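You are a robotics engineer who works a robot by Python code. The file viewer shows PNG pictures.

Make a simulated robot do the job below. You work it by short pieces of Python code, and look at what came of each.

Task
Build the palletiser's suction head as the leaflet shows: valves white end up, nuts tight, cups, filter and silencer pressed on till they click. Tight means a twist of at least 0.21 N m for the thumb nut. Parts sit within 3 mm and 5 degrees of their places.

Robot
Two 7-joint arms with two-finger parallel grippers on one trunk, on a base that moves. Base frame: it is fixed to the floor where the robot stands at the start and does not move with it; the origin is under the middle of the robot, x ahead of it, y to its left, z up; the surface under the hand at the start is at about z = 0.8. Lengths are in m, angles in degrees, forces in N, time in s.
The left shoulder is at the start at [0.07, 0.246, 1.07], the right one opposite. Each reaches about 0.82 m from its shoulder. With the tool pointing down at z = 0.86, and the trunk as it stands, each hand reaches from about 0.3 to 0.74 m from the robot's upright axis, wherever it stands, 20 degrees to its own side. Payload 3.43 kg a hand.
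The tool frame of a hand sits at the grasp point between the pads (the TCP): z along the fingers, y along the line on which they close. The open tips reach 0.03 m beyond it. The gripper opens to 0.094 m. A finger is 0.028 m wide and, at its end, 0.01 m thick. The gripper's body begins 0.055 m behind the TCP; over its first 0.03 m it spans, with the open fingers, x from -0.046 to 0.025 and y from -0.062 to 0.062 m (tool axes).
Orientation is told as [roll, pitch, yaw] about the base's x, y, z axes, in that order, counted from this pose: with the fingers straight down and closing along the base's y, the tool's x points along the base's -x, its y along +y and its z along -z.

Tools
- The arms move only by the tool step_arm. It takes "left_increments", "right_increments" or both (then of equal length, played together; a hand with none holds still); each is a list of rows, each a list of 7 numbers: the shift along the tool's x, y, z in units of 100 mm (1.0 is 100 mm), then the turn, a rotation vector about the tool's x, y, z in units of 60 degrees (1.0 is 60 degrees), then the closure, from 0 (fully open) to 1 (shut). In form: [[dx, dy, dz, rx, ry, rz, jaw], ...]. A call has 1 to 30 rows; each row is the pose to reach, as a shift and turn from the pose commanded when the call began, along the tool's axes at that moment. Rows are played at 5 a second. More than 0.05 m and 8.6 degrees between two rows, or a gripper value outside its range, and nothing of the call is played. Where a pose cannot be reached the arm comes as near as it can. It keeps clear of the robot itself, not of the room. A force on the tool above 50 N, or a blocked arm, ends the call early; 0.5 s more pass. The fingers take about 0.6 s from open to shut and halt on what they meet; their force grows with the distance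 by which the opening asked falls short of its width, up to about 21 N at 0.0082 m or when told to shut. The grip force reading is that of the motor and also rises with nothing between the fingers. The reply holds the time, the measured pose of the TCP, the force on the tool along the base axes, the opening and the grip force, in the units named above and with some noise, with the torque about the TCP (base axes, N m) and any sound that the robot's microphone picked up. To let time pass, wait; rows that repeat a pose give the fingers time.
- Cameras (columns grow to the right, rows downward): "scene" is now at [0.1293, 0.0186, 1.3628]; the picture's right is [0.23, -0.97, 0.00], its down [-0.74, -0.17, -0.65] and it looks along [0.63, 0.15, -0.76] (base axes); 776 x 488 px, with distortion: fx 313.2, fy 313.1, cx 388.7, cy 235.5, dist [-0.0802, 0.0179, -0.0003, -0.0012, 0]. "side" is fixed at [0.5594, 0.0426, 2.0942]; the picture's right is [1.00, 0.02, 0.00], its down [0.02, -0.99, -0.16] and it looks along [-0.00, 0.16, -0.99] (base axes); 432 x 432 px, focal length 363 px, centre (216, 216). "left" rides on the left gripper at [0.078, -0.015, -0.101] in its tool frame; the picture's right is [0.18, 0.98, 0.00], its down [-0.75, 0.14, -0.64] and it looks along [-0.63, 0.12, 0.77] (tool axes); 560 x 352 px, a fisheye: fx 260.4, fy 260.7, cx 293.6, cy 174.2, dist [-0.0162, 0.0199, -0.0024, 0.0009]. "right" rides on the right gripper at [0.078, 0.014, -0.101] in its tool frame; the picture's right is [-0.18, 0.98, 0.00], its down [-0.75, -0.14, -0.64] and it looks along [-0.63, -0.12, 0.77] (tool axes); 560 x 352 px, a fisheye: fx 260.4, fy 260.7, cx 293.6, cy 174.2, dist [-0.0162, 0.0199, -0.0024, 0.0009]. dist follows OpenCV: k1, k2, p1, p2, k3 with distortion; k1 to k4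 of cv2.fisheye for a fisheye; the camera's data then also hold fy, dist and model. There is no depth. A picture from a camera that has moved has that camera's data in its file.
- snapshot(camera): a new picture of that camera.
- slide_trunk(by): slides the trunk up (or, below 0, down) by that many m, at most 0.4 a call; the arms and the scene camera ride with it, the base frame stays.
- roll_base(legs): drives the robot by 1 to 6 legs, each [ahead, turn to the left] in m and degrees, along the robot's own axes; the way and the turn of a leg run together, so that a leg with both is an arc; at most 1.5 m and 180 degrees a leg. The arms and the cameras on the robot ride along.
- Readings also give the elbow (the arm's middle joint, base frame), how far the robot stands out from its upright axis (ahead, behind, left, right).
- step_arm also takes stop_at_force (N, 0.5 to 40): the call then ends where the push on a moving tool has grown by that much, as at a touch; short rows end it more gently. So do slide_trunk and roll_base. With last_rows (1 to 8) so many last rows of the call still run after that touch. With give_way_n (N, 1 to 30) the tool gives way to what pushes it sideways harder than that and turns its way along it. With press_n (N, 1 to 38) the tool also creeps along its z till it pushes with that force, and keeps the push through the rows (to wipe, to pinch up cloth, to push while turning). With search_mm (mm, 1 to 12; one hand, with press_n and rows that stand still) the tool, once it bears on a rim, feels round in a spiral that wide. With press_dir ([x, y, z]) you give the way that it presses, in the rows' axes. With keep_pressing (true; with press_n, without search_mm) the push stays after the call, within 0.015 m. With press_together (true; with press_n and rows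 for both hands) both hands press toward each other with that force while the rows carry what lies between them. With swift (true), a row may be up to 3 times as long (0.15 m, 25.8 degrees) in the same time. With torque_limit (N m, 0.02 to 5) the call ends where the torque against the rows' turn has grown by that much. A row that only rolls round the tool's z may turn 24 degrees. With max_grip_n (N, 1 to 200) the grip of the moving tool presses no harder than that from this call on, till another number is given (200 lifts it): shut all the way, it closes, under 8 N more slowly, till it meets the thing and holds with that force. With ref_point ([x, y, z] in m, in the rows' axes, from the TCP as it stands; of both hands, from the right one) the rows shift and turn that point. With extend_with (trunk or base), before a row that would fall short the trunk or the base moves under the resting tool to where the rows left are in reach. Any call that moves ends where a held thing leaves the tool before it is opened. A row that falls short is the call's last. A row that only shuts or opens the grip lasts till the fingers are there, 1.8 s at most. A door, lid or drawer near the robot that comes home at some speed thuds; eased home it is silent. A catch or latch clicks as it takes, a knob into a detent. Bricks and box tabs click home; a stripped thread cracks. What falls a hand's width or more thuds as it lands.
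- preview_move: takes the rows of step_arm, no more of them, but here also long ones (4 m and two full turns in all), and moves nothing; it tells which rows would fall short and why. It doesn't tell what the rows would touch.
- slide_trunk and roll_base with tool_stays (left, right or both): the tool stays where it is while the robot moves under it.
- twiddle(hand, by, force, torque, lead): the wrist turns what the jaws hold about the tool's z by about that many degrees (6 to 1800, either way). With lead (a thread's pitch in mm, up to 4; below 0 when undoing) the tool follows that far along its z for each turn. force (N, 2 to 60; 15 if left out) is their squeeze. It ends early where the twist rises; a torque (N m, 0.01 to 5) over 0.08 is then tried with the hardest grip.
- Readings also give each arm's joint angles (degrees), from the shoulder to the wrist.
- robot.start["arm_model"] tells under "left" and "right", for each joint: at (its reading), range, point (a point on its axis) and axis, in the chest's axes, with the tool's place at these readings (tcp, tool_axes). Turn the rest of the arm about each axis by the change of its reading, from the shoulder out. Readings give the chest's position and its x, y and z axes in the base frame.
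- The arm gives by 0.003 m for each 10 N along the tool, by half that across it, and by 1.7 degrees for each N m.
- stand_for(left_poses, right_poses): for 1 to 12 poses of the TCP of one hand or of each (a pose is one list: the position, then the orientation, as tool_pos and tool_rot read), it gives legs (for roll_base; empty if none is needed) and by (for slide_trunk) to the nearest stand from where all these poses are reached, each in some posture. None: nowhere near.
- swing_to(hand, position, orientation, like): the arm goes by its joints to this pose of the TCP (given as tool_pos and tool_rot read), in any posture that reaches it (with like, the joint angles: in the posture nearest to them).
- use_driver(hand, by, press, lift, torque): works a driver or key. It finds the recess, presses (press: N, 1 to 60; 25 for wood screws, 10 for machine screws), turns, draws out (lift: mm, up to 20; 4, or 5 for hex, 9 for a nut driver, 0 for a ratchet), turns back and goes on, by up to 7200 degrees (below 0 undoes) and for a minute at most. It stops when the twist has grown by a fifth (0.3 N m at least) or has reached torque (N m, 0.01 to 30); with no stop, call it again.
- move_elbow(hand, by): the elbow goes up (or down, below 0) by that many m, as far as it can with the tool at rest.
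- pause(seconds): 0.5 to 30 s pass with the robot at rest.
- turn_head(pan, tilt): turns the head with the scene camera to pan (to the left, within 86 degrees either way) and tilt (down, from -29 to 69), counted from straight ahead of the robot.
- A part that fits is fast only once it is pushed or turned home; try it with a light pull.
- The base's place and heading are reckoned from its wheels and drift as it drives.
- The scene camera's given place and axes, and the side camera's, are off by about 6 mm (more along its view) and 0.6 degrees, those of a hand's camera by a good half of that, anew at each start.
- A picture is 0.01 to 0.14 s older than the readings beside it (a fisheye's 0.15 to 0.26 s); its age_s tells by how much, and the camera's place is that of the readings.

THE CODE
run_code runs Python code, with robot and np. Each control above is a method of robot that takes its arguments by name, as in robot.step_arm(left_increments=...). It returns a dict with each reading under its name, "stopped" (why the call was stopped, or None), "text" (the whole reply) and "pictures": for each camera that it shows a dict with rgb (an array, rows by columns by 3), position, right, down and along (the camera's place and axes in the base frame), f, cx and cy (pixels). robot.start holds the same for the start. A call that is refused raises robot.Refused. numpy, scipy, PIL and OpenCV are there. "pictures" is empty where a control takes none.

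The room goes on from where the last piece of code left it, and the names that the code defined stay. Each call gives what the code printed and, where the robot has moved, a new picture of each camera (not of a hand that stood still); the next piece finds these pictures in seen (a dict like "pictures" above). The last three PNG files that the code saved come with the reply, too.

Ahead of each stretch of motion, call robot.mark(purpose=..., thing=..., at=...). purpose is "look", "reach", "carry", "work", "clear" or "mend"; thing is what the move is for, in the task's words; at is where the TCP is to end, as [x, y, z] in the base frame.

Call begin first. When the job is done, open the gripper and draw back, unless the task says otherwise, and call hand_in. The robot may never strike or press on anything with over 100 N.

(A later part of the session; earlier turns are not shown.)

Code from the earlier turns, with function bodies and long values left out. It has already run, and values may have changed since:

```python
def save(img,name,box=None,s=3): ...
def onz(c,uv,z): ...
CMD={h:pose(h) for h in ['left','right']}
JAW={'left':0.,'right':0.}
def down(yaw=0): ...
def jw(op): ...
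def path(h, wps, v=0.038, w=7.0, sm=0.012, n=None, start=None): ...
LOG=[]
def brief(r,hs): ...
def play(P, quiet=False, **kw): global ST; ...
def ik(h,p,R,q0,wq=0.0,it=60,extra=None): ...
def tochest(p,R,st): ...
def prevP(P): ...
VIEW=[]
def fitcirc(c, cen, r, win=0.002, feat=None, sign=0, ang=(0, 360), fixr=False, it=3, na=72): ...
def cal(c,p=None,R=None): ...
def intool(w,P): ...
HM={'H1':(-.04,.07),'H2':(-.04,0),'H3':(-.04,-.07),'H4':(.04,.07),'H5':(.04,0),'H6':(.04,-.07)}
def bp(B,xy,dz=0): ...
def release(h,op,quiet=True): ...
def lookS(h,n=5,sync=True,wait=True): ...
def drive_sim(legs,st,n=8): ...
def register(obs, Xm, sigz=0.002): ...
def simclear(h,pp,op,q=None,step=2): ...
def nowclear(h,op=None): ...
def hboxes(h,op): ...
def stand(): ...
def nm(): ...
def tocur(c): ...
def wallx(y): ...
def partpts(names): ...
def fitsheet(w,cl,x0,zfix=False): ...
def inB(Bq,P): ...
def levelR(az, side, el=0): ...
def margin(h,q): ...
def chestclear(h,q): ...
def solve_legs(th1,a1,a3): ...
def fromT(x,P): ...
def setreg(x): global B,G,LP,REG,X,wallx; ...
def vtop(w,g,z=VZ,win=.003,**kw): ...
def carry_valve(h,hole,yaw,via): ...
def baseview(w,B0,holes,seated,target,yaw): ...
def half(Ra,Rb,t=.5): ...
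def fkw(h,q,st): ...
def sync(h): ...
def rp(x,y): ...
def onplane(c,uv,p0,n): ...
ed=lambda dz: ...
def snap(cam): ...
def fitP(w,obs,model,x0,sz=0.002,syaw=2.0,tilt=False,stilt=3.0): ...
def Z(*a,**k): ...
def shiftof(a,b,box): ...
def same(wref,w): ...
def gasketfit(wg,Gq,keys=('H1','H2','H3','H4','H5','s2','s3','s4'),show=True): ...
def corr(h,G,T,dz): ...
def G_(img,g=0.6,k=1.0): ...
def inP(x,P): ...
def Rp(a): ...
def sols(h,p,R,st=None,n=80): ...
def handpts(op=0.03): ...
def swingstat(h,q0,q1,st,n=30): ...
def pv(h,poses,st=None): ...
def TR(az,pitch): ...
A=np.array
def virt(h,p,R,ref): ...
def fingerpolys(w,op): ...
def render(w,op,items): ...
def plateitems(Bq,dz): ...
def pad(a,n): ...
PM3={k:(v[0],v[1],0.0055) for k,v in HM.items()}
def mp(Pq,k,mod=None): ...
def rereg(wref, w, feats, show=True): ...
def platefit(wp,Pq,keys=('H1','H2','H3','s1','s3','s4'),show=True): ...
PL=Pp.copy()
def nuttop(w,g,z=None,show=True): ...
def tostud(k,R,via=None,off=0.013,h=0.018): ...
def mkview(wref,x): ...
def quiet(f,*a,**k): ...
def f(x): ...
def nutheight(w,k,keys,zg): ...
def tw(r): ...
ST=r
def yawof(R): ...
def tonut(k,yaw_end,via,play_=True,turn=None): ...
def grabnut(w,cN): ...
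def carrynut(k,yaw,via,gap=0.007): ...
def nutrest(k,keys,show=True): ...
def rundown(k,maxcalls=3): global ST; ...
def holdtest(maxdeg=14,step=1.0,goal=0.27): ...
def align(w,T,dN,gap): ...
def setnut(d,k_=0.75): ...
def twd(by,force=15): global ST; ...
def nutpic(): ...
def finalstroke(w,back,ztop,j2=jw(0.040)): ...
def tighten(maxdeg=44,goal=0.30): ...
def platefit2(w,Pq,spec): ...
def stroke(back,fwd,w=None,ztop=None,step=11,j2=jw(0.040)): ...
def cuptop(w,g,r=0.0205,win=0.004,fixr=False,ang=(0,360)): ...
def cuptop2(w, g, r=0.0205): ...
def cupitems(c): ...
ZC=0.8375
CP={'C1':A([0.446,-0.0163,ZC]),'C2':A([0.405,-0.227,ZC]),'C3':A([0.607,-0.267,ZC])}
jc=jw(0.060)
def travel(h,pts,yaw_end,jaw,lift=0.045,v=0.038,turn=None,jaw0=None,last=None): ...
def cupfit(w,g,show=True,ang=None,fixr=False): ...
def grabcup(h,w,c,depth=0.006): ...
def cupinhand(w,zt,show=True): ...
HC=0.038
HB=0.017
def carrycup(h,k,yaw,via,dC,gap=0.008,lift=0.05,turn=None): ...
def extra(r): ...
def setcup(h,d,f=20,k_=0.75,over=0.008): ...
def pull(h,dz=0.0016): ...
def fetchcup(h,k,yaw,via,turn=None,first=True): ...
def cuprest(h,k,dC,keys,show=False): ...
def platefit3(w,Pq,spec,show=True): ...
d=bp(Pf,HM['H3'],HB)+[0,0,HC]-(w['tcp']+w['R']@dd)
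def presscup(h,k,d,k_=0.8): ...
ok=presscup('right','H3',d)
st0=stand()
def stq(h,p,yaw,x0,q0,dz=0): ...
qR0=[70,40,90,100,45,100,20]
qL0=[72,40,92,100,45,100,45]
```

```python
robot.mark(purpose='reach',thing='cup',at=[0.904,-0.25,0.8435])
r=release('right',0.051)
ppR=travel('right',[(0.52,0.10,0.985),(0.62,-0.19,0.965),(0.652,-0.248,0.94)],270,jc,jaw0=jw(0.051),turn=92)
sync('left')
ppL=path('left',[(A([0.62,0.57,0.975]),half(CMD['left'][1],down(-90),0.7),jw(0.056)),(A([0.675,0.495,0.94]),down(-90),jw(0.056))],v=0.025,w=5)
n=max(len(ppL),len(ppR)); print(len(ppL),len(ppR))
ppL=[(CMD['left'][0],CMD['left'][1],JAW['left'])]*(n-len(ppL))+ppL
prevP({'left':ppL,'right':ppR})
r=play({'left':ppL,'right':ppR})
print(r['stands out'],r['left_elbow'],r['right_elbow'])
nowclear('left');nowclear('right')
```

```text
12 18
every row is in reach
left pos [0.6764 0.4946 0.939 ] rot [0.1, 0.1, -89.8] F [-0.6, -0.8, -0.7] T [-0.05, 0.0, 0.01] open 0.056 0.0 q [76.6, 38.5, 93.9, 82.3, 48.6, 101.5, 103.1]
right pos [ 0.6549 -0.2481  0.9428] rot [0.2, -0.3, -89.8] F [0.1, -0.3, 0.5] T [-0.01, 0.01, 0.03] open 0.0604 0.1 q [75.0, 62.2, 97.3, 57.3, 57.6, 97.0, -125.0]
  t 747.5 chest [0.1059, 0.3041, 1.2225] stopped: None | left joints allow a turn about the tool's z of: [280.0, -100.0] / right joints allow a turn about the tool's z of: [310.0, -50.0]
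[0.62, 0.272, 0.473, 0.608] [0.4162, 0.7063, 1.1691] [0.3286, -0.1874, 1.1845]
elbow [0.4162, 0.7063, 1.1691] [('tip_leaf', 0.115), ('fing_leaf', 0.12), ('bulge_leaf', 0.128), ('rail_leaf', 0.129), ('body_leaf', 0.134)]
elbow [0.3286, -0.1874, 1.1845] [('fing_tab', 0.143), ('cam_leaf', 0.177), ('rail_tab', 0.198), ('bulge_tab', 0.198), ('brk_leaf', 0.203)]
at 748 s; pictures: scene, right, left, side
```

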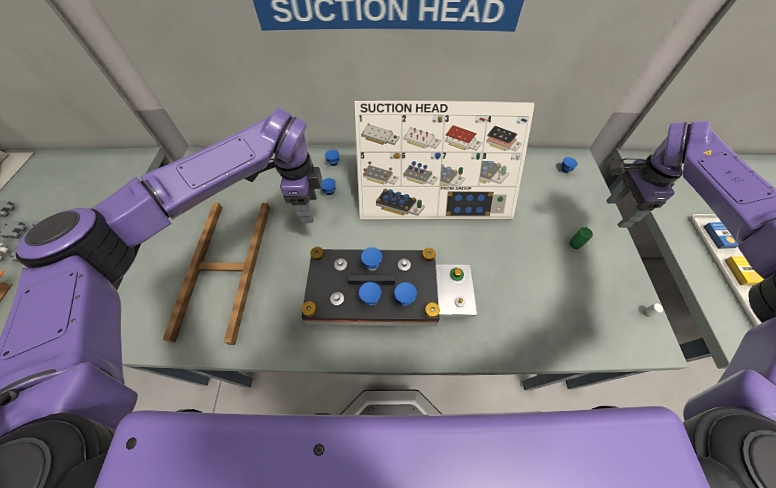

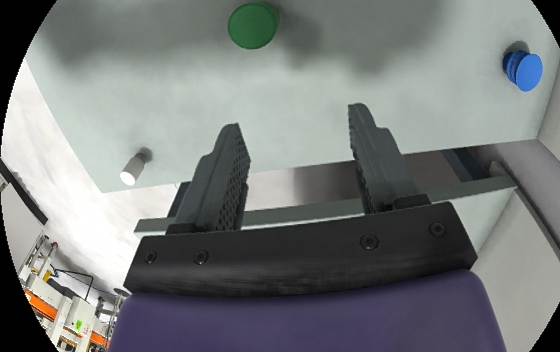

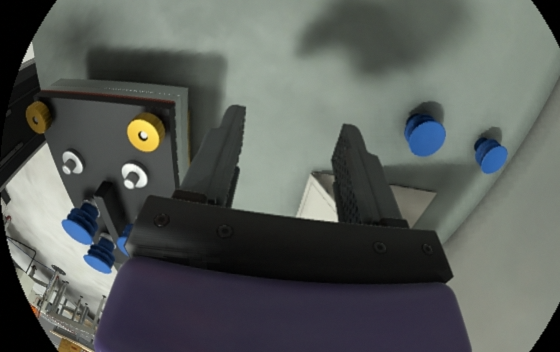

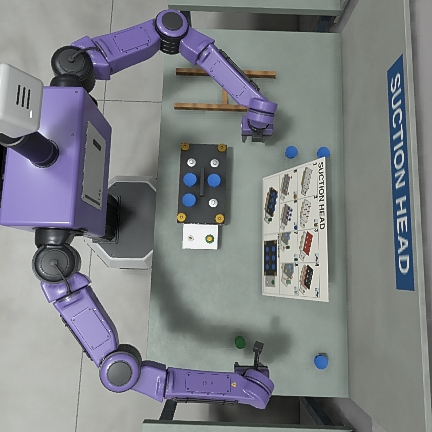

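```python
wR0=lookS('right',n=6,wait=False); wL0=lookS('left',n=6,wait=False)
CP['C4'],_=cupfit(wR0,A([0.9035,-0.2504,ZC]),show=False)
CP['C5'],_=cupfit(wL0,A([0.8204,0.4745,ZC]),show=False)
CP['C6'],_=cupfit(wL0,A([0.9372,0.4738,ZC]),show=False)
PfL=platefit3(wL0,PL,{'H1':(0,360),'H4':(0,360),'n2':(0,360)},show=False)
robot.mark(purpose='reach',thing='cup',at=[0.904,-0.25,0.8435])
r=robot.roll_base(legs=[[0.24,0]])
ST=r; sync('left'); sync('right'); brief(r,['left','right']); print(r['robot x, y, heading'],extra(r))
```

```text
view 97 right cam-tcp [ 0.6553 -0.2493  0.9419] [  0.27  -0.31 -89.97] cmd [ 0.652 -0.248  0.94 ] meas [ 0.6549 -0.2481  0.9428]
view 98 left cam-tcp [0.6769 0.4949 0.9399] [  0.06   0.2  -89.73] cmd [0.675 0.495 0.94 ] meas [0.6764 0.4946 0.939 ]
cup [ 0.9026 -0.2499  0.8375] 0.0214 0.0001 tool [-0.0012  0.2471  0.1059]
cup [0.8204 0.4781 0.8375] 0.0213 5e-05 tool [-0.0175  0.1435  0.1021]
cup [0.9355 0.4765 0.8375] 0.021 0.00012 tool [-0.0195  0.2587  0.1022]
H1 [ 0.0001 -0.      0.    ] 0.014 0.00011
H4 [-0.0001  0.0001  0.    ] 0.014 0.00012
n2 [ 0.0001 -0.      0.    ] 0.0039 8e-05
[ 0.5035  0.345   0.8779 -1.2777 -0.      0.    ] [-0.02 -0.05  0.09  0.03 -0.06  0.01]
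left pos [0.91   0.4947 0.9411] rot [0.2, 0.0, -89.6] F [-0.4, 0.1, 0.5] T [0.0, -0.04, 0.05] open 0.056 0.0 q [76.6, 38.5, 93.9, 82.4, 48.7, 101.5, 103.1]
right pos [ 0.8928 -0.2498  0.9441] rot [0.3, -0.4, -89.7] F [0.3, -0.4, 0.2] T [-0.01, -0.03, 0.01] open 0.0604 0.0 q [75.0, 62.1, 97.2, 57.1, 57.6, 97.0, -125.1]
  t 749.4 chest [0.3401, 0.3025, 1.2235] stopped: None | 
[0.3387, 0.3002, -0.2] {}
at 749 s; pictures: scene, right, left, side
```

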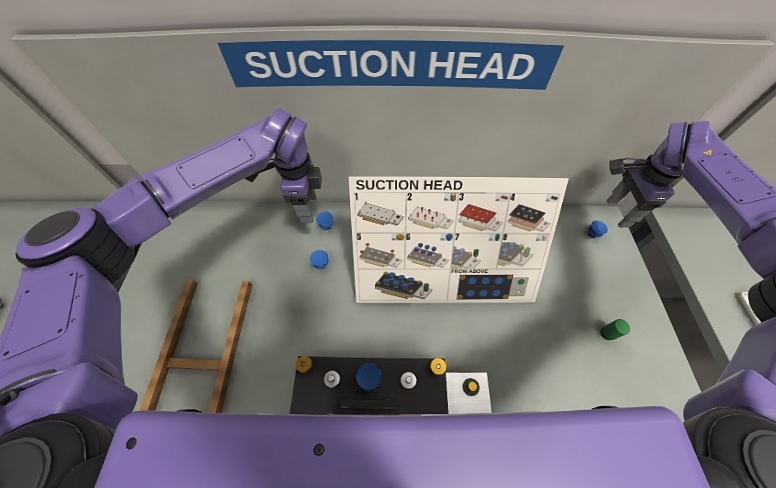

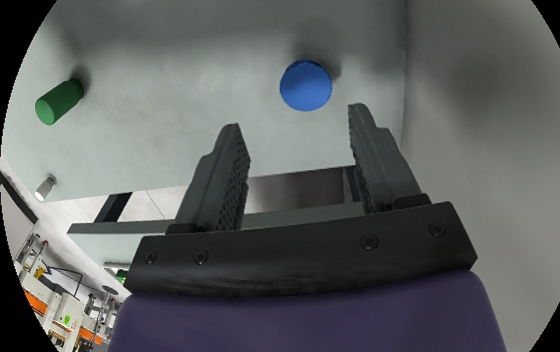

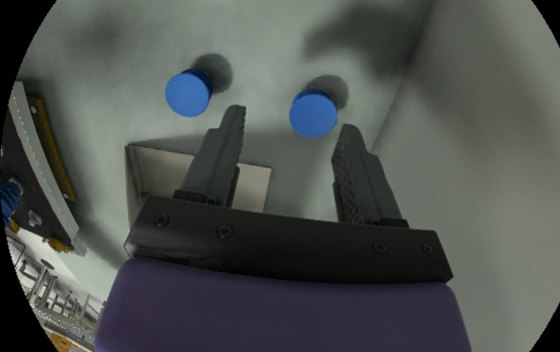

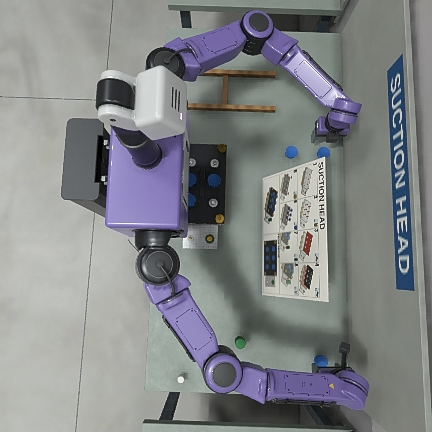

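```python
wR=lookS('right',n=6); wL=lookS('left',n=6,wait=False)
def findblue(w,g,z=ZC):
    c=A(g,float)
    for win in (0.012,0.004):
        dv=c-A(w['position']); a0=np.degrees(np.arctan2(dv[1],dv[0]))
        c,r_,e=fitcirc(w,c,0.0213,win=win,feat=(-1,0,1),sign=0,ang=(a0-105,a0+105),fixr=True)
    return cupfit(w,c,show=False)[0]
c4=findblue(wR,onz(wR,(305,87),ZC).ravel()); c6=findblue(wL,onz(wL,(313,115),ZC).ravel()); c5=findblue(wL,onz(wL,(187,95),ZC).ravel())
print(c4-CP['C4'],c5-CP['C5'],c6-CP['C6'])
print('wall',onz(wL,(395,100),0.8),onz(wL,(415,50),0.8),onz(wR,(407,60),0.8),onz(wR,(405,120),0.8))
print('leaflet foot',onz(wL,(126,145),0.8),onz(wL,(271,167),0.8))
save(G_(wL['rgb'],0.7),nm(),None,2)
```

```text
view 99 right cam-tcp [ 0.8933 -0.249   0.9426] [  0.32  -0.24 -89.79] cmd [ 0.8928 -0.2498  0.9441] meas [ 0.8941 -0.2499  0.9419]
view 100 left cam-tcp [0.9122 0.4943 0.9416] [  0.11   0.08 -89.55] cmd [0.91   0.4947 0.9411] meas [0.9117 0.4932 0.9405]
cup [ 0.9037 -0.2515  0.8375] 0.0217 6e-05 tool [-0.0016  0.0095  0.1048]
cup [0.937  0.4736 0.8375] 0.0216 5e-05 tool [-0.0204  0.0247  0.1036]
cup [0.8214 0.4753 0.8375] 0.0216 5e-05 tool [-0.0179 -0.0909  0.1034]
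[ 0.0011 -0.0016  0.    ] [ 0.001  -0.0028  0.    ] [ 0.0014 -0.0029  0.    ]
wall [[1.0237 0.4947 0.8   ]] [[1.0245 0.5532 0.8   ]] [[ 1.0057 -0.2493  0.8   ]] [[ 1.0058 -0.3186  0.8   ]]
leaflet foot [[0.7168 0.379  0.8   ]] [[0.91   0.3792 0.8   ]]
at 750 s; pictures: scene, side, p095.png
```

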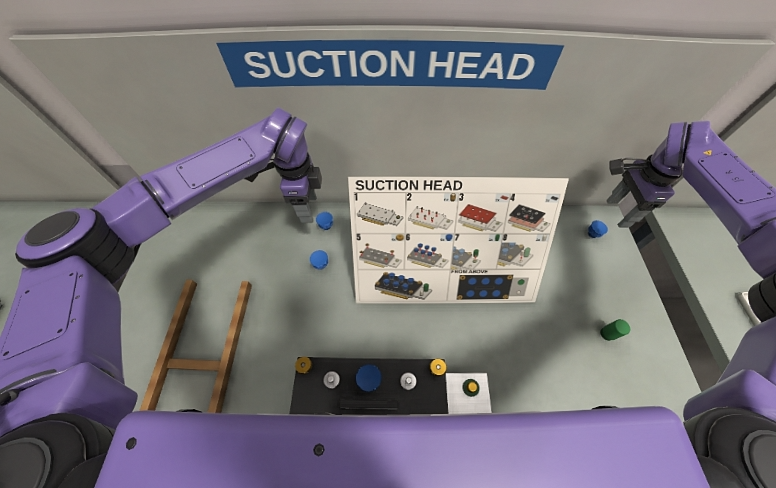

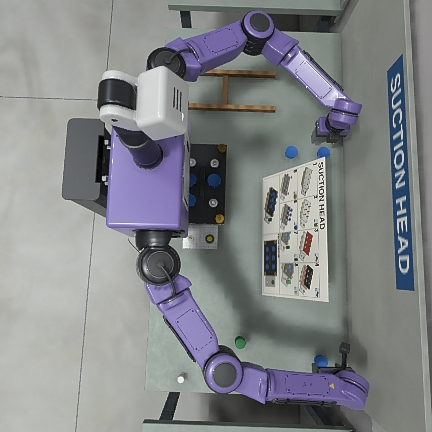

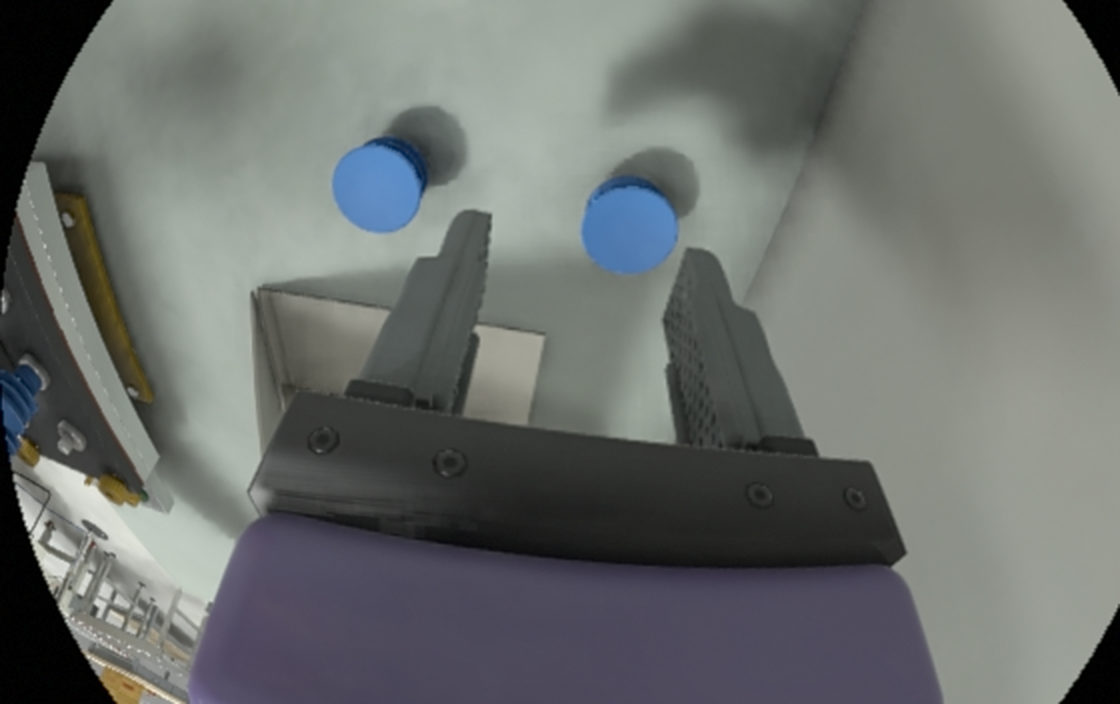

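```python
CP['C4'],CP['C5'],CP['C6']=c4,c5,c6
def both(wpsL,wpsR,v=0.02,sm=0.005,**kw):
    a=path('left',wpsL,v=v,sm=sm); b=path('right',wpsR,v=v,sm=sm); n=max(len(a),len(b))
    a=path('left',wpsL,n=n,sm=sm); b=path('right',wpsR,n=n,sm=sm)
    return play({'left':a,'right':b},**kw)
def over(h,w,c,z):
    p,R=CMD[h]; return p+(A([c[0],c[1],z])-w['tcp'])
RL_,RR_=down(-90),down(-90)
r=both([(over('left',wL,c6,0.893),RL_,jw(0.056))],[(over('right',wR,c4,0.893),RR_,jc)])
wR=lookS('right',n=6); wL=lookS('left',n=6,wait=False)
c4=findblue(wR,c4); c6=findblue(wL,c6)
pL_=over('left',wL,c6,ZC+0.006); pR_=over('right',wR,c4,ZC+0.006)
assert np.linalg.norm((pL_-CMD['left'][0])[:2])<0.006 and np.linalg.norm((pR_-CMD['right'][0])[:2])<0.006
def mid(h,pe): 
    p=CMD[h][0]; return A([pe[0],pe[1],p[2]+(pe[2]-p[2])*0.25])
r=both([(mid('left',pL_),RL_,jw(0.056)),(pL_,RL_,jw(0.056))],[(mid('right',pR_),RR_,jc),(pR_,RR_,jc)],v=0.016,sm=0.004)
rows={h:[(CMD[h][0],CMD[h][1],JAW[h]+(1-JAW[h])*t) for t in (0.35,0.7,1.0,1.0)] for h in ('left','right')}
r=play(rows)
INH={}
for h in ('right','left'):
    w=lookS(h,n=6,wait=False)
    zt=(w['tcp'][2]+ST[h+'_tool_pos'][2])/2-ZC
    c,_=cupinhand(w,zt); INH[h]=intool(w,c)
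```

```text
left pos [0.9352 0.4724 0.8924] rot [0.0, 0.1, -90.1] F [0.0, 0.3, 0.2] T [-0.01, 0.0, -0.01] open 0.056 0.1 q [72.8, 29.8, 93.3, 69.8, 48.7, 96.0, 101.7]
right pos [ 0.9035 -0.251   0.8931] rot [0.1, -0.1, -90.1] F [-0.7, -0.8, 0.0] T [0.03, 0.01, -0.01] open 0.0604 0.1 q [70.6, 55.5, 97.2, 46.5, 61.1, 90.7, -126.3]
  t 751.5 chest [0.3428, 0.3017, 1.2222] stopped: None | left joints allow a turn about the tool's z of: [280.0, -100.0] / right joints allow a turn about the tool's z of: [310.0, -40.0]
view 101 right cam-tcp [ 0.9034 -0.2523  0.892 ] [ -0.03  -0.15 -90.4 ] cmd [ 0.9037 -0.2515  0.893 ] meas [ 0.9036 -0.251   0.8929]
view 102 left cam-tcp [0.9364 0.4718 0.8933] [ -0.18   0.03 -90.04] cmd [0.937  0.4736 0.893 ] meas [0.9353 0.4725 0.8923]
cup [ 0.9047 -0.2499  0.8375] 0.0213 0.0001 tool [0.0018 0.0012 0.0549]
cup [0.938  0.4734 0.8375] 0.0214 4e-05 tool [0.0012 0.0022 0.0553]
left pos [0.9385 0.4734 0.8419] rot [0.0, 0.1, -90.1] F [-0.9, -0.2, -1.1] T [0.0, 0.03, -0.03] open 0.056 0.0 q [68.3, 26.5, 93.2, 63.0, 48.9, 90.1, 101.3]
right pos [ 0.9034 -0.2503  0.8426] rot [-0.1, -0.1, -89.8] F [0.4, 0.0, -0.2] T [0.04, 0.02, -0.01] open 0.0604 0.0 q [65.9, 49.8, 97.8, 37.6, 64.5, 84.6, -128.0]
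  t 753.6 chest [0.343, 0.3015, 1.2222] stopped: None | left joints allow a turn about the tool's z of: [280.0, -90.0] / right joints allow a turn about the tool's z of: [300.0, -40.0]
left pos [0.9387 0.4732 0.8424] rot [-0.1, 0.0, -90.3] F [-0.6, 0.6, 0.2] T [0.02, 0.02, 0.02] open 0.04 20.9 q [68.4, 26.4, 93.2, 62.9, 48.9, 90.1, 101.2]
right pos [ 0.9036 -0.2504  0.8423] rot [-0.1, -0.1, -89.7] F [-0.4, -0.3, 0.8] T [-0.02, 0.0, -0.05] open 0.0406 20.3 q [65.9, 49.7, 97.8, 37.3, 64.6, 84.6, -128.2]
  t 754.7 chest [0.343, 0.3017, 1.2222] stopped: None | left joints allow a turn about the tool's z of: [280.0, -90.0] / right joints allow a turn about the tool's z of: [300.0, -40.0]
view 103 right cam-tcp [ 0.9039 -0.2517  0.8431] [ -0.21  -0.02 -89.81] cmd [ 0.9047 -0.2499  0.8435] meas [ 0.9036 -0.2504  0.8423]
cup [ 0.904  -0.2502  0.8377] 0.0211 0.0001 tool [0.0009 0.0002 0.005 ]
view 104 left cam-tcp [0.9392 0.4732 0.8453] [ -0.1    0.11 -90.11] cmd [0.938  0.4734 0.8435] meas [0.9387 0.4732 0.8424]
cup [0.9386 0.4734 0.8382] 0.0211 9e-05 tool [ 0.0002 -0.0003  0.0056]
at 755 s; pictures: scene, right, left, side, p096.png, p097.png
```

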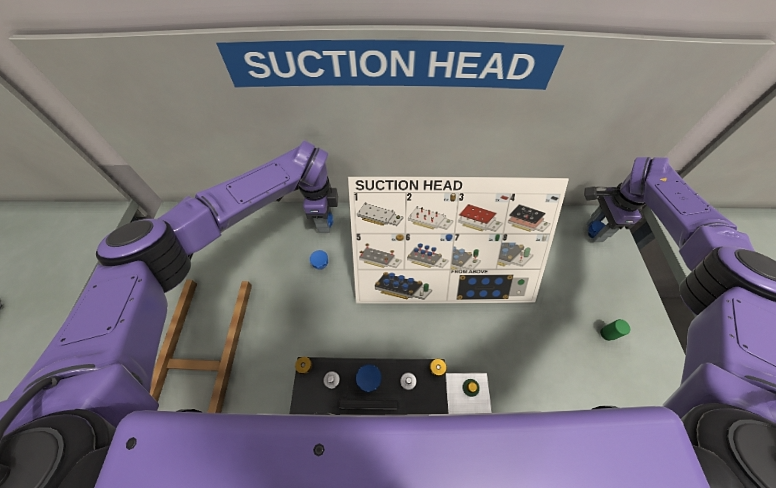

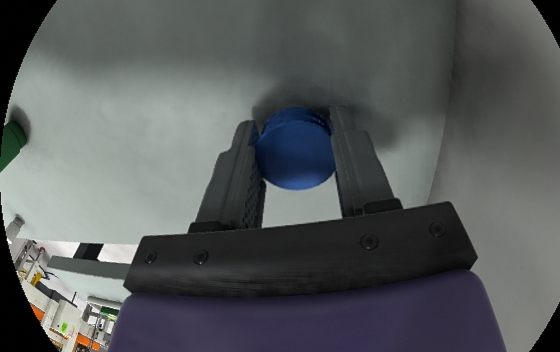

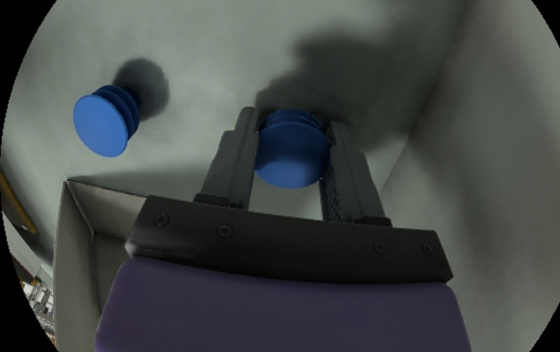

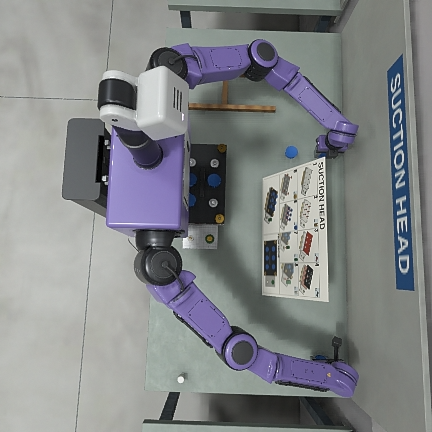

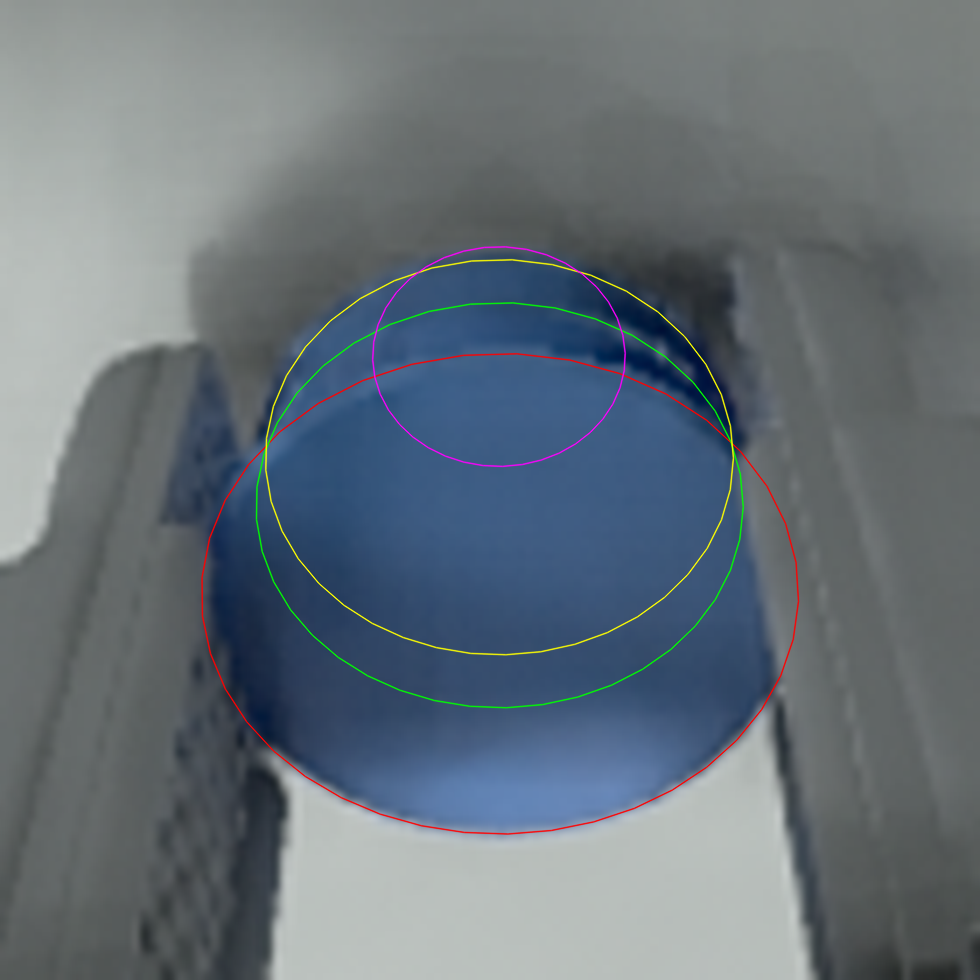

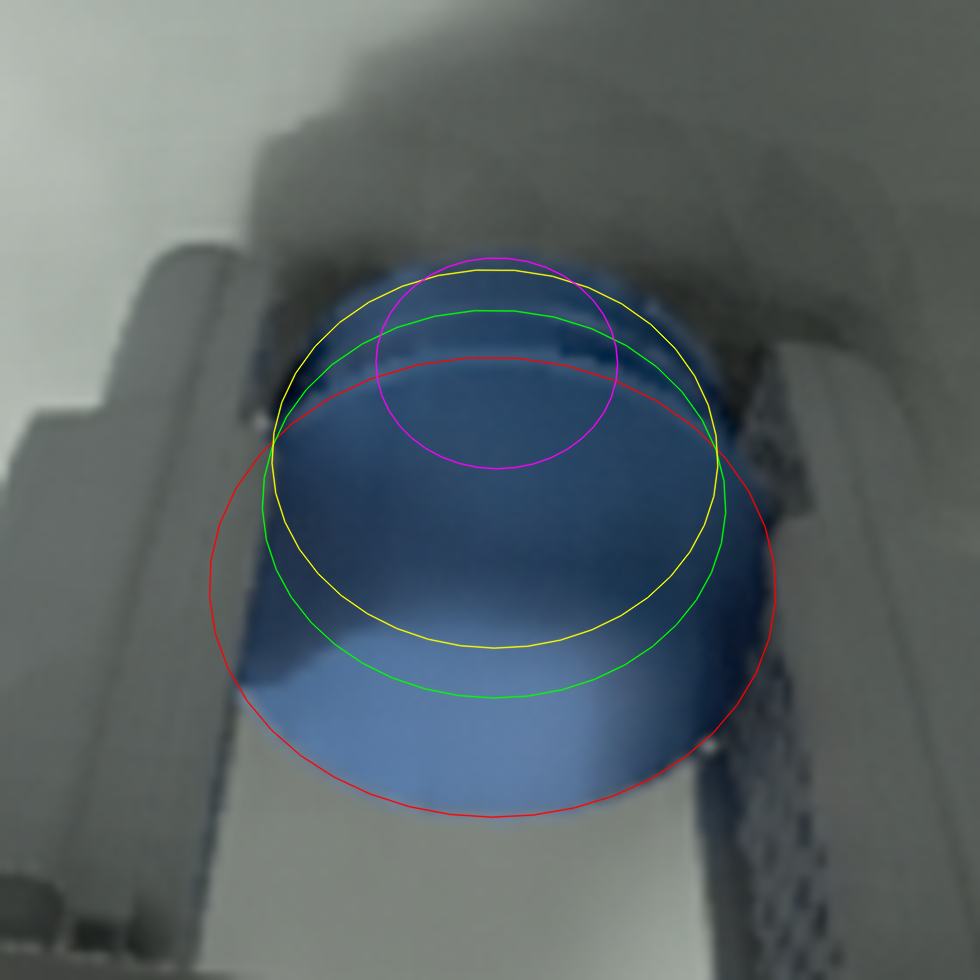

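```python
robot.mark(purpose='carry',thing='cup',at=[0.541,0.272,0.929])
pl,pr=CMD['left'][0],CMD['right'][0]
r=both([(pl+[0,0,0.04],RL_,1.0),(pl+[-0.04,0.02,0.12],RL_,1.0)],[(pr+[0,0,0.04],RR_,1.0),(pr+[-0.04,0.0,0.12],RR_,1.0)],v=0.03,sm=0.01)
r=robot.roll_base(legs=[[-0.16,0]])
ST=r; sync('left'); sync('right'); brief(r,['left','right']); print(r['robot x, y, heading'],extra(r))
wR=lookS('right',n=6); wL=lookS('left',n=6,wait=False)
save(G_(wL['rgb'],0.7),nm(),None,2)
```

```text
left pos [0.8997 0.4945 0.9634] rot [0.2, -0.3, -89.6] F [0.4, -0.3, 0.8] T [0.01, 0.02, 0.04] open 0.04 20.8 q [79.6, 41.3, 93.1, 87.2, 50.1, 103.1, 104.2]
right pos [ 0.8647 -0.25    0.9622] rot [-0.1, -0.1, -89.8] F [0.9, 1.0, 0.2] T [-0.02, -0.03, 0.0] open 0.0406 21.1 q [78.4, 70.2, 94.0, 68.4, 58.6, 98.7, -122.6]
  t 756.4 chest [0.343, 0.3017, 1.2221] stopped: None | left joints allow a turn about the tool's z of: [280.0, -110.0] / right joints allow a turn about the tool's z of: [300.0, -50.0]
left pos [0.7409 0.4947 0.9647] rot [0.3, -0.3, -89.7] F [-0.3, -0.6, -0.5] T [-0.01, 0.0, -0.02] open 0.04 20.4 q [79.5, 41.3, 93.0, 87.2, 50.1, 103.1, 104.2]
right pos [ 0.7028 -0.2498  0.9632] rot [0.1, -0.1, -90.3] F [0.0, 0.0, 0.4] T [-0.05, -0.01, -0.04] open 0.0406 21.1 q [78.4, 70.2, 94.0, 68.4, 58.6, 98.7, -122.1]
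  t 758.2 chest [0.1818, 0.3019, 1.2225] stopped: None | 
[0.1834, 0.3036, -0.4] {}
view 105 right cam-tcp [ 0.7035 -0.2496  0.9649] [ -0.03  -0.1  -90.37] cmd [ 0.7028 -0.2498  0.9632] meas [ 0.7047 -0.2499  0.9631]
view 106 left cam-tcp [0.7424 0.4942 0.9641] [  0.21  -0.14 -89.81] cmd [0.7409 0.4947 0.9647] meas [0.7417 0.4937 0.9622]
at 759 s; pictures: scene, right, left, side, p098.png
```

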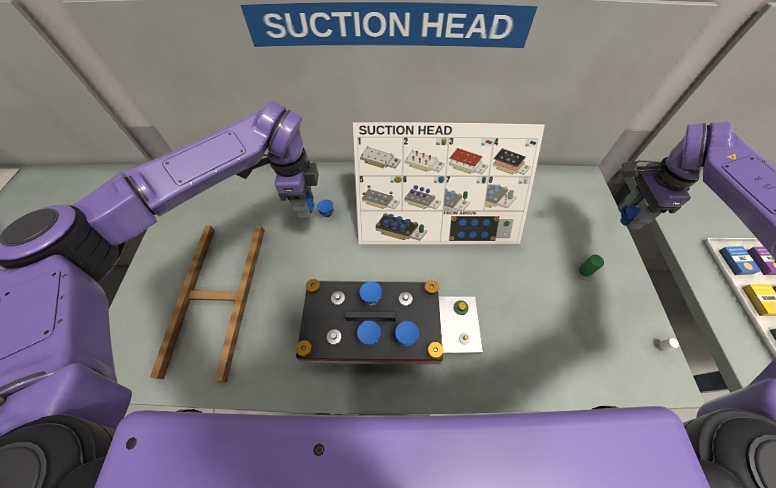

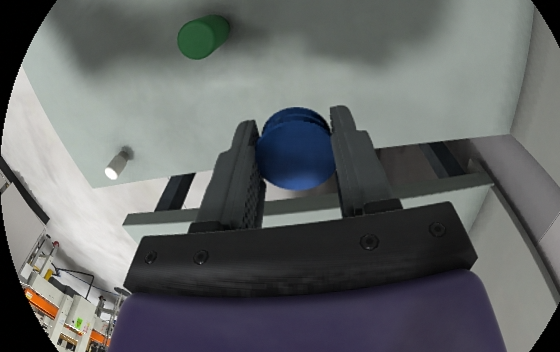

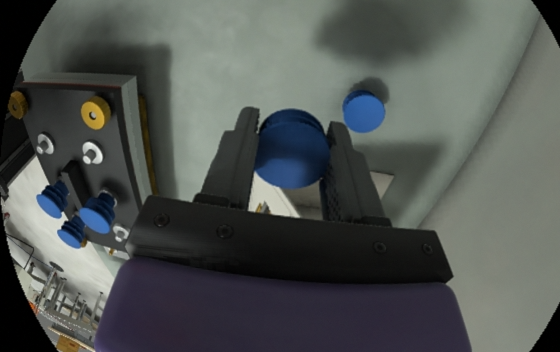

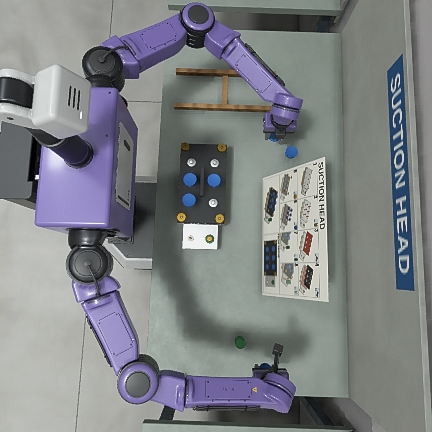

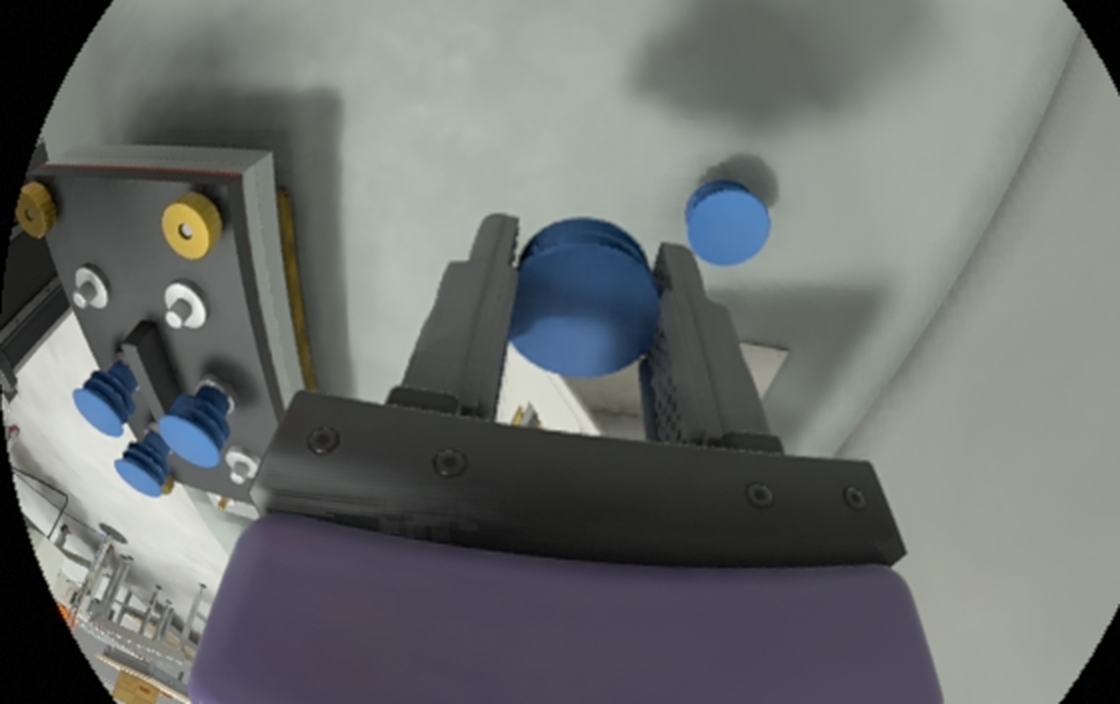

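```python
v95=cal(VIEW[95]); Pf95=quiet(platefit3,v95,PL,{'H1':(0,360),'H4':(60,260),'H6':(110,250),'n3':(0,360)},show=False)
for hz in (0.041,0.043,0.045):
    print(hz,[np.round(inP(Pf95,quiet(cupfit,v95,bp(Pf95,HM[k],hz),show=False)[0])[:2]-HM[k],4) for k in ('H5','H2')])
PLold=PL.copy()
PL=platefit3(wL,PL,{'H1':(0,360),'H4':(0,360),'n2':(0,360),'H6':(0,360)},show=False)
print(PL-PLold)
CP['C5']=findblue(wL,CP['C5'])
PL[2]=0.879
dCL=A([INH['left'][0]-0.001,0,INH['left'][2]]); dCR=A([INH['right'][0]-0.0015,0,INH['right'][2]])
T=bp(PL,HM['H4'],HB); R=down(178); ph=T+A([0,0,0.008+HC])-R@dCL
pp=travel('left',[(0.63,0.455,0.98),ph+[0,0,0.022]],178,1.0,lift=0.004,last=ph)
prevP({'left':pp}); simclear('left',pp,0.04,step=3)
```

```text
0.041 [array([0.0001, 0.0005]), array([-0.0007,  0.0012])]
0.043 [array([ 0.0001, -0.0009]), array([ 0.0006, -0.0002])]
0.045 [array([ 0.0001, -0.0022]), array([ 0.0019, -0.0016])]
H1 [-0.0002 -0.0003  0.    ] 0.0142 0.00014
H4 [-0.0001 -0.      0.    ] 0.0142 9e-05
n2 [0.0002 0.0001 0.    ] 0.0039 0.00011
H6 [ 0.0002 -0.0003  0.    ] 0.0144 0.00014
[ 0.5011  0.3425  0.8788 -1.267  -0.      0.    ] [ 0.01 -0.11  0.11  0.02 -0.1   0.05  0.01  0.01]
[-0.0016 -0.0028 -0.0003 -0.0528]
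cup [0.8199 0.4755 0.8375] 0.0216 5e-05 tool [-0.0183  0.0773  0.126 ]
every row is in reach
0 [0.738 0.492 0.967] [ 80.  42.  93.  88.  50. 104. 103.] 0.0 [0.489 0.716 1.185] [('bulge_leaf', 0.096), ('tip_leaf', 0.099), ('rail_leaf', 0.101)]
3 [0.688 0.475 0.973] [ 82.  46.  90. 101.  51. 103.  89.] 0.0 [0.476 0.734 1.193] [('tip_leaf', 0.106), ('fing_leaf', 0.113), ('rail_leaf', 0.126)]
6 [0.636 0.457 0.979] [ 84.  49.  87. 113.  52. 103.  75.] 0.0 [0.467 0.745 1.201] [('tip_leaf', 0.137), ('fing_leaf', 0.145), ('rail_leaf', 0.158)]
9 [0.587 0.433 0.975] [ 85.  49.  84. 122.  51. 101.  62.] 0.0 [0.467 0.745 1.204] [('tip_leaf', 0.171), ('fing_tab', 0.175), ('fing_leaf', 0.183)]
12 [0.544 0.412 0.959] [ 85.  47.  81. 128.  49.  98.  51.] 0.0 [0.475 0.736 1.201] [('fing_tab', 0.16), ('cam_leaf', 0.195), ('tip_leaf', 0.207)]
13 [0.543 0.412 0.948] [ 84.  46.  80. 128.  48.  97.  52.] 0.0 [0.475 0.735 1.196] [('fing_tab', 0.148), ('cam_leaf', 0.19), ('tip_leaf', 0.2)]
at 759 s; pictures: scene, side
```

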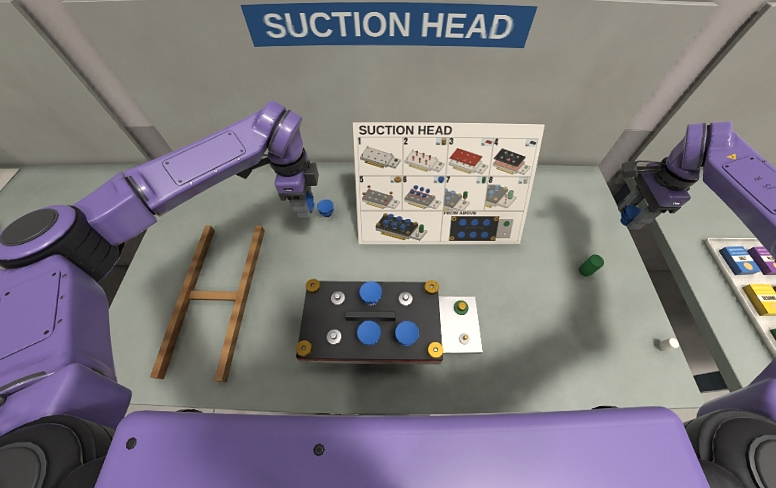

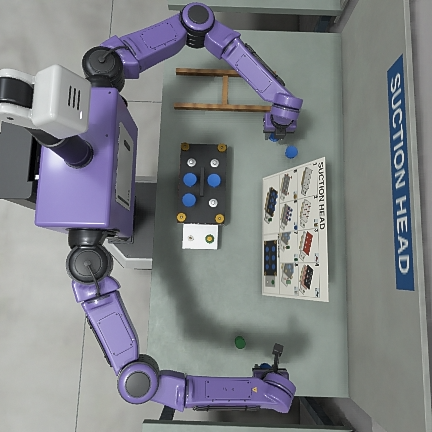

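```python
for i,k in enumerate(HM): PM3['K'+k[1]]=(HM[k][0],HM[k][1],0.0422)
robot.mark(purpose='carry',thing='cup',at=[float(T[0]),float(T[1]),0.929])
r=play({'left':pp})
w=lookS('left',n=8)
save(G_(w['rgb'],0.7),nm(),None,2)
```

```text
left pos [0.543  0.4118 0.9463] rot [0.0, 0.2, 177.9] F [0.5, -0.6, 0.5] T [0.0, 0.01, -0.03] open 0.04 20.8 q [84.9, 46.3, 79.2, 128.1, 48.6, 96.9, 51.8]
  t 762.1 chest [0.1839, 0.3023, 1.2219] stopped: None | left joints allow a turn about the tool's z of: [240.0, -180.0]
view 107 left cam-tcp [0.5427 0.4124 0.9477] [  0.06   0.14 178.  ] cmd [0.5434 0.4115 0.9476] meas [0.5409 0.4115 0.9456]
at 763 s; pictures: scene, left, side, p099.png
```

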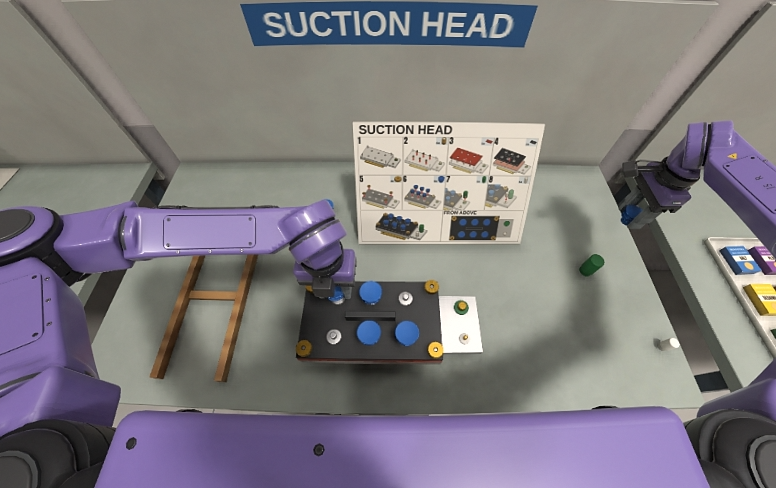

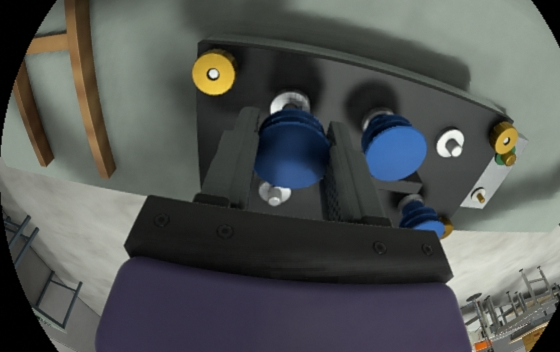

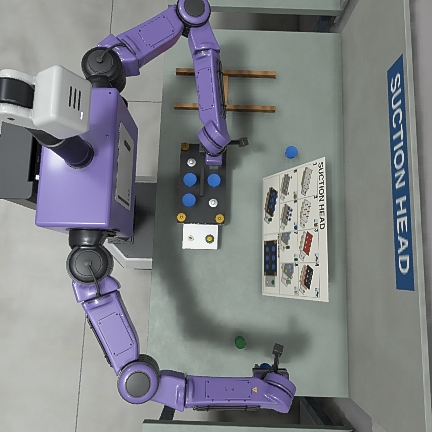

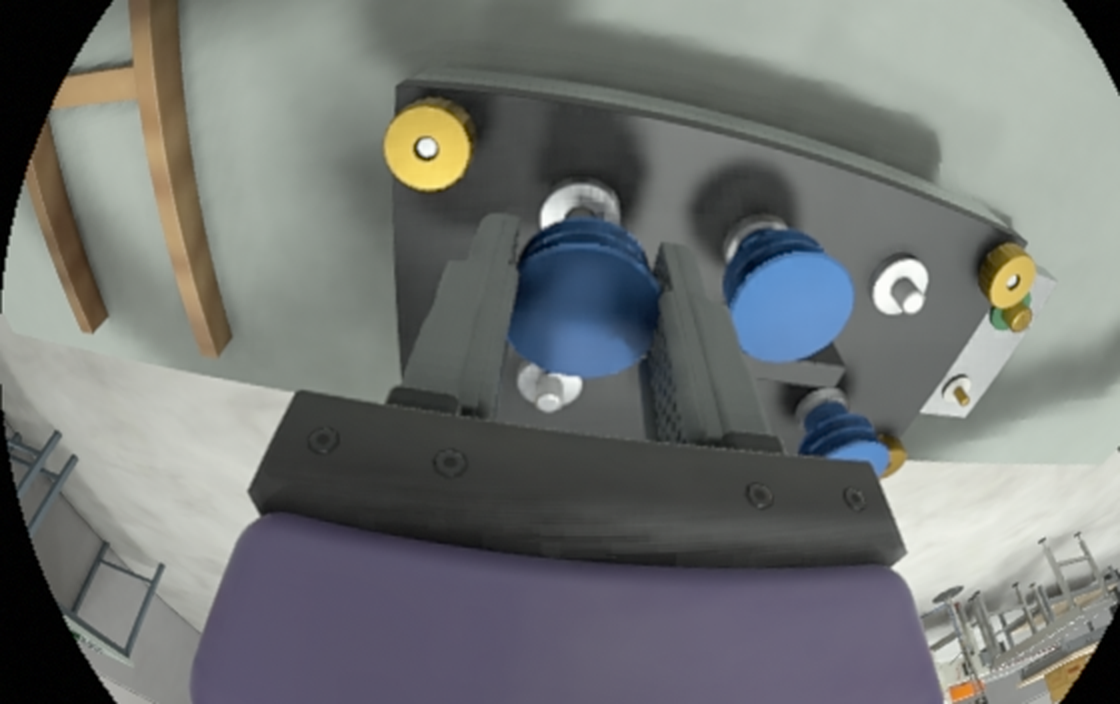

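```python
Pf=platefit3(w,PL,{'n2':(0,360),'n4':(0,360),'H6':(0,360),'K5':None,'H4':(-80,80)})
c,_=cupinhand(w,dCL[2],show=True); dm=intool(w,c)
dd=A([dm[0]-0.001,dm[1]*0.5,dCL[2]])
d=bp(Pf,HM['H4'],HB)+[0,0,HC]-(w['tcp']+w['R']@dd); print('rest',np.round(d,4))
```

```text
n2 [ 0.0002 -0.0001  0.    ] 0.0041 4e-05
n4 [0.0001 0.0007 0.    ] 0.0038 0.00011
H6 [0.0002 0.0001 0.    ] 0.0141 9e-05
K5 [-0.0004 -0.0005  0.    ] 0.0213 0.00017
H4 [-0.0002  0.0002  0.    ] 0.0141 8e-05
[ 0.5007  0.3433  0.8779 -1.1031  0.      0.    ] [-0.13  0.25  0.38  0.29  0.05  0.26 -0.47 -0.5   0.39 -0.17]
cup [0.5419 0.4118 0.941 ] 0.0211 0.00014 tool [0.0001 0.0002 0.0056]
rest [ 0.0011  0.0007 -0.0081]
at 763 s; pictures: p100.png, p101.png
```

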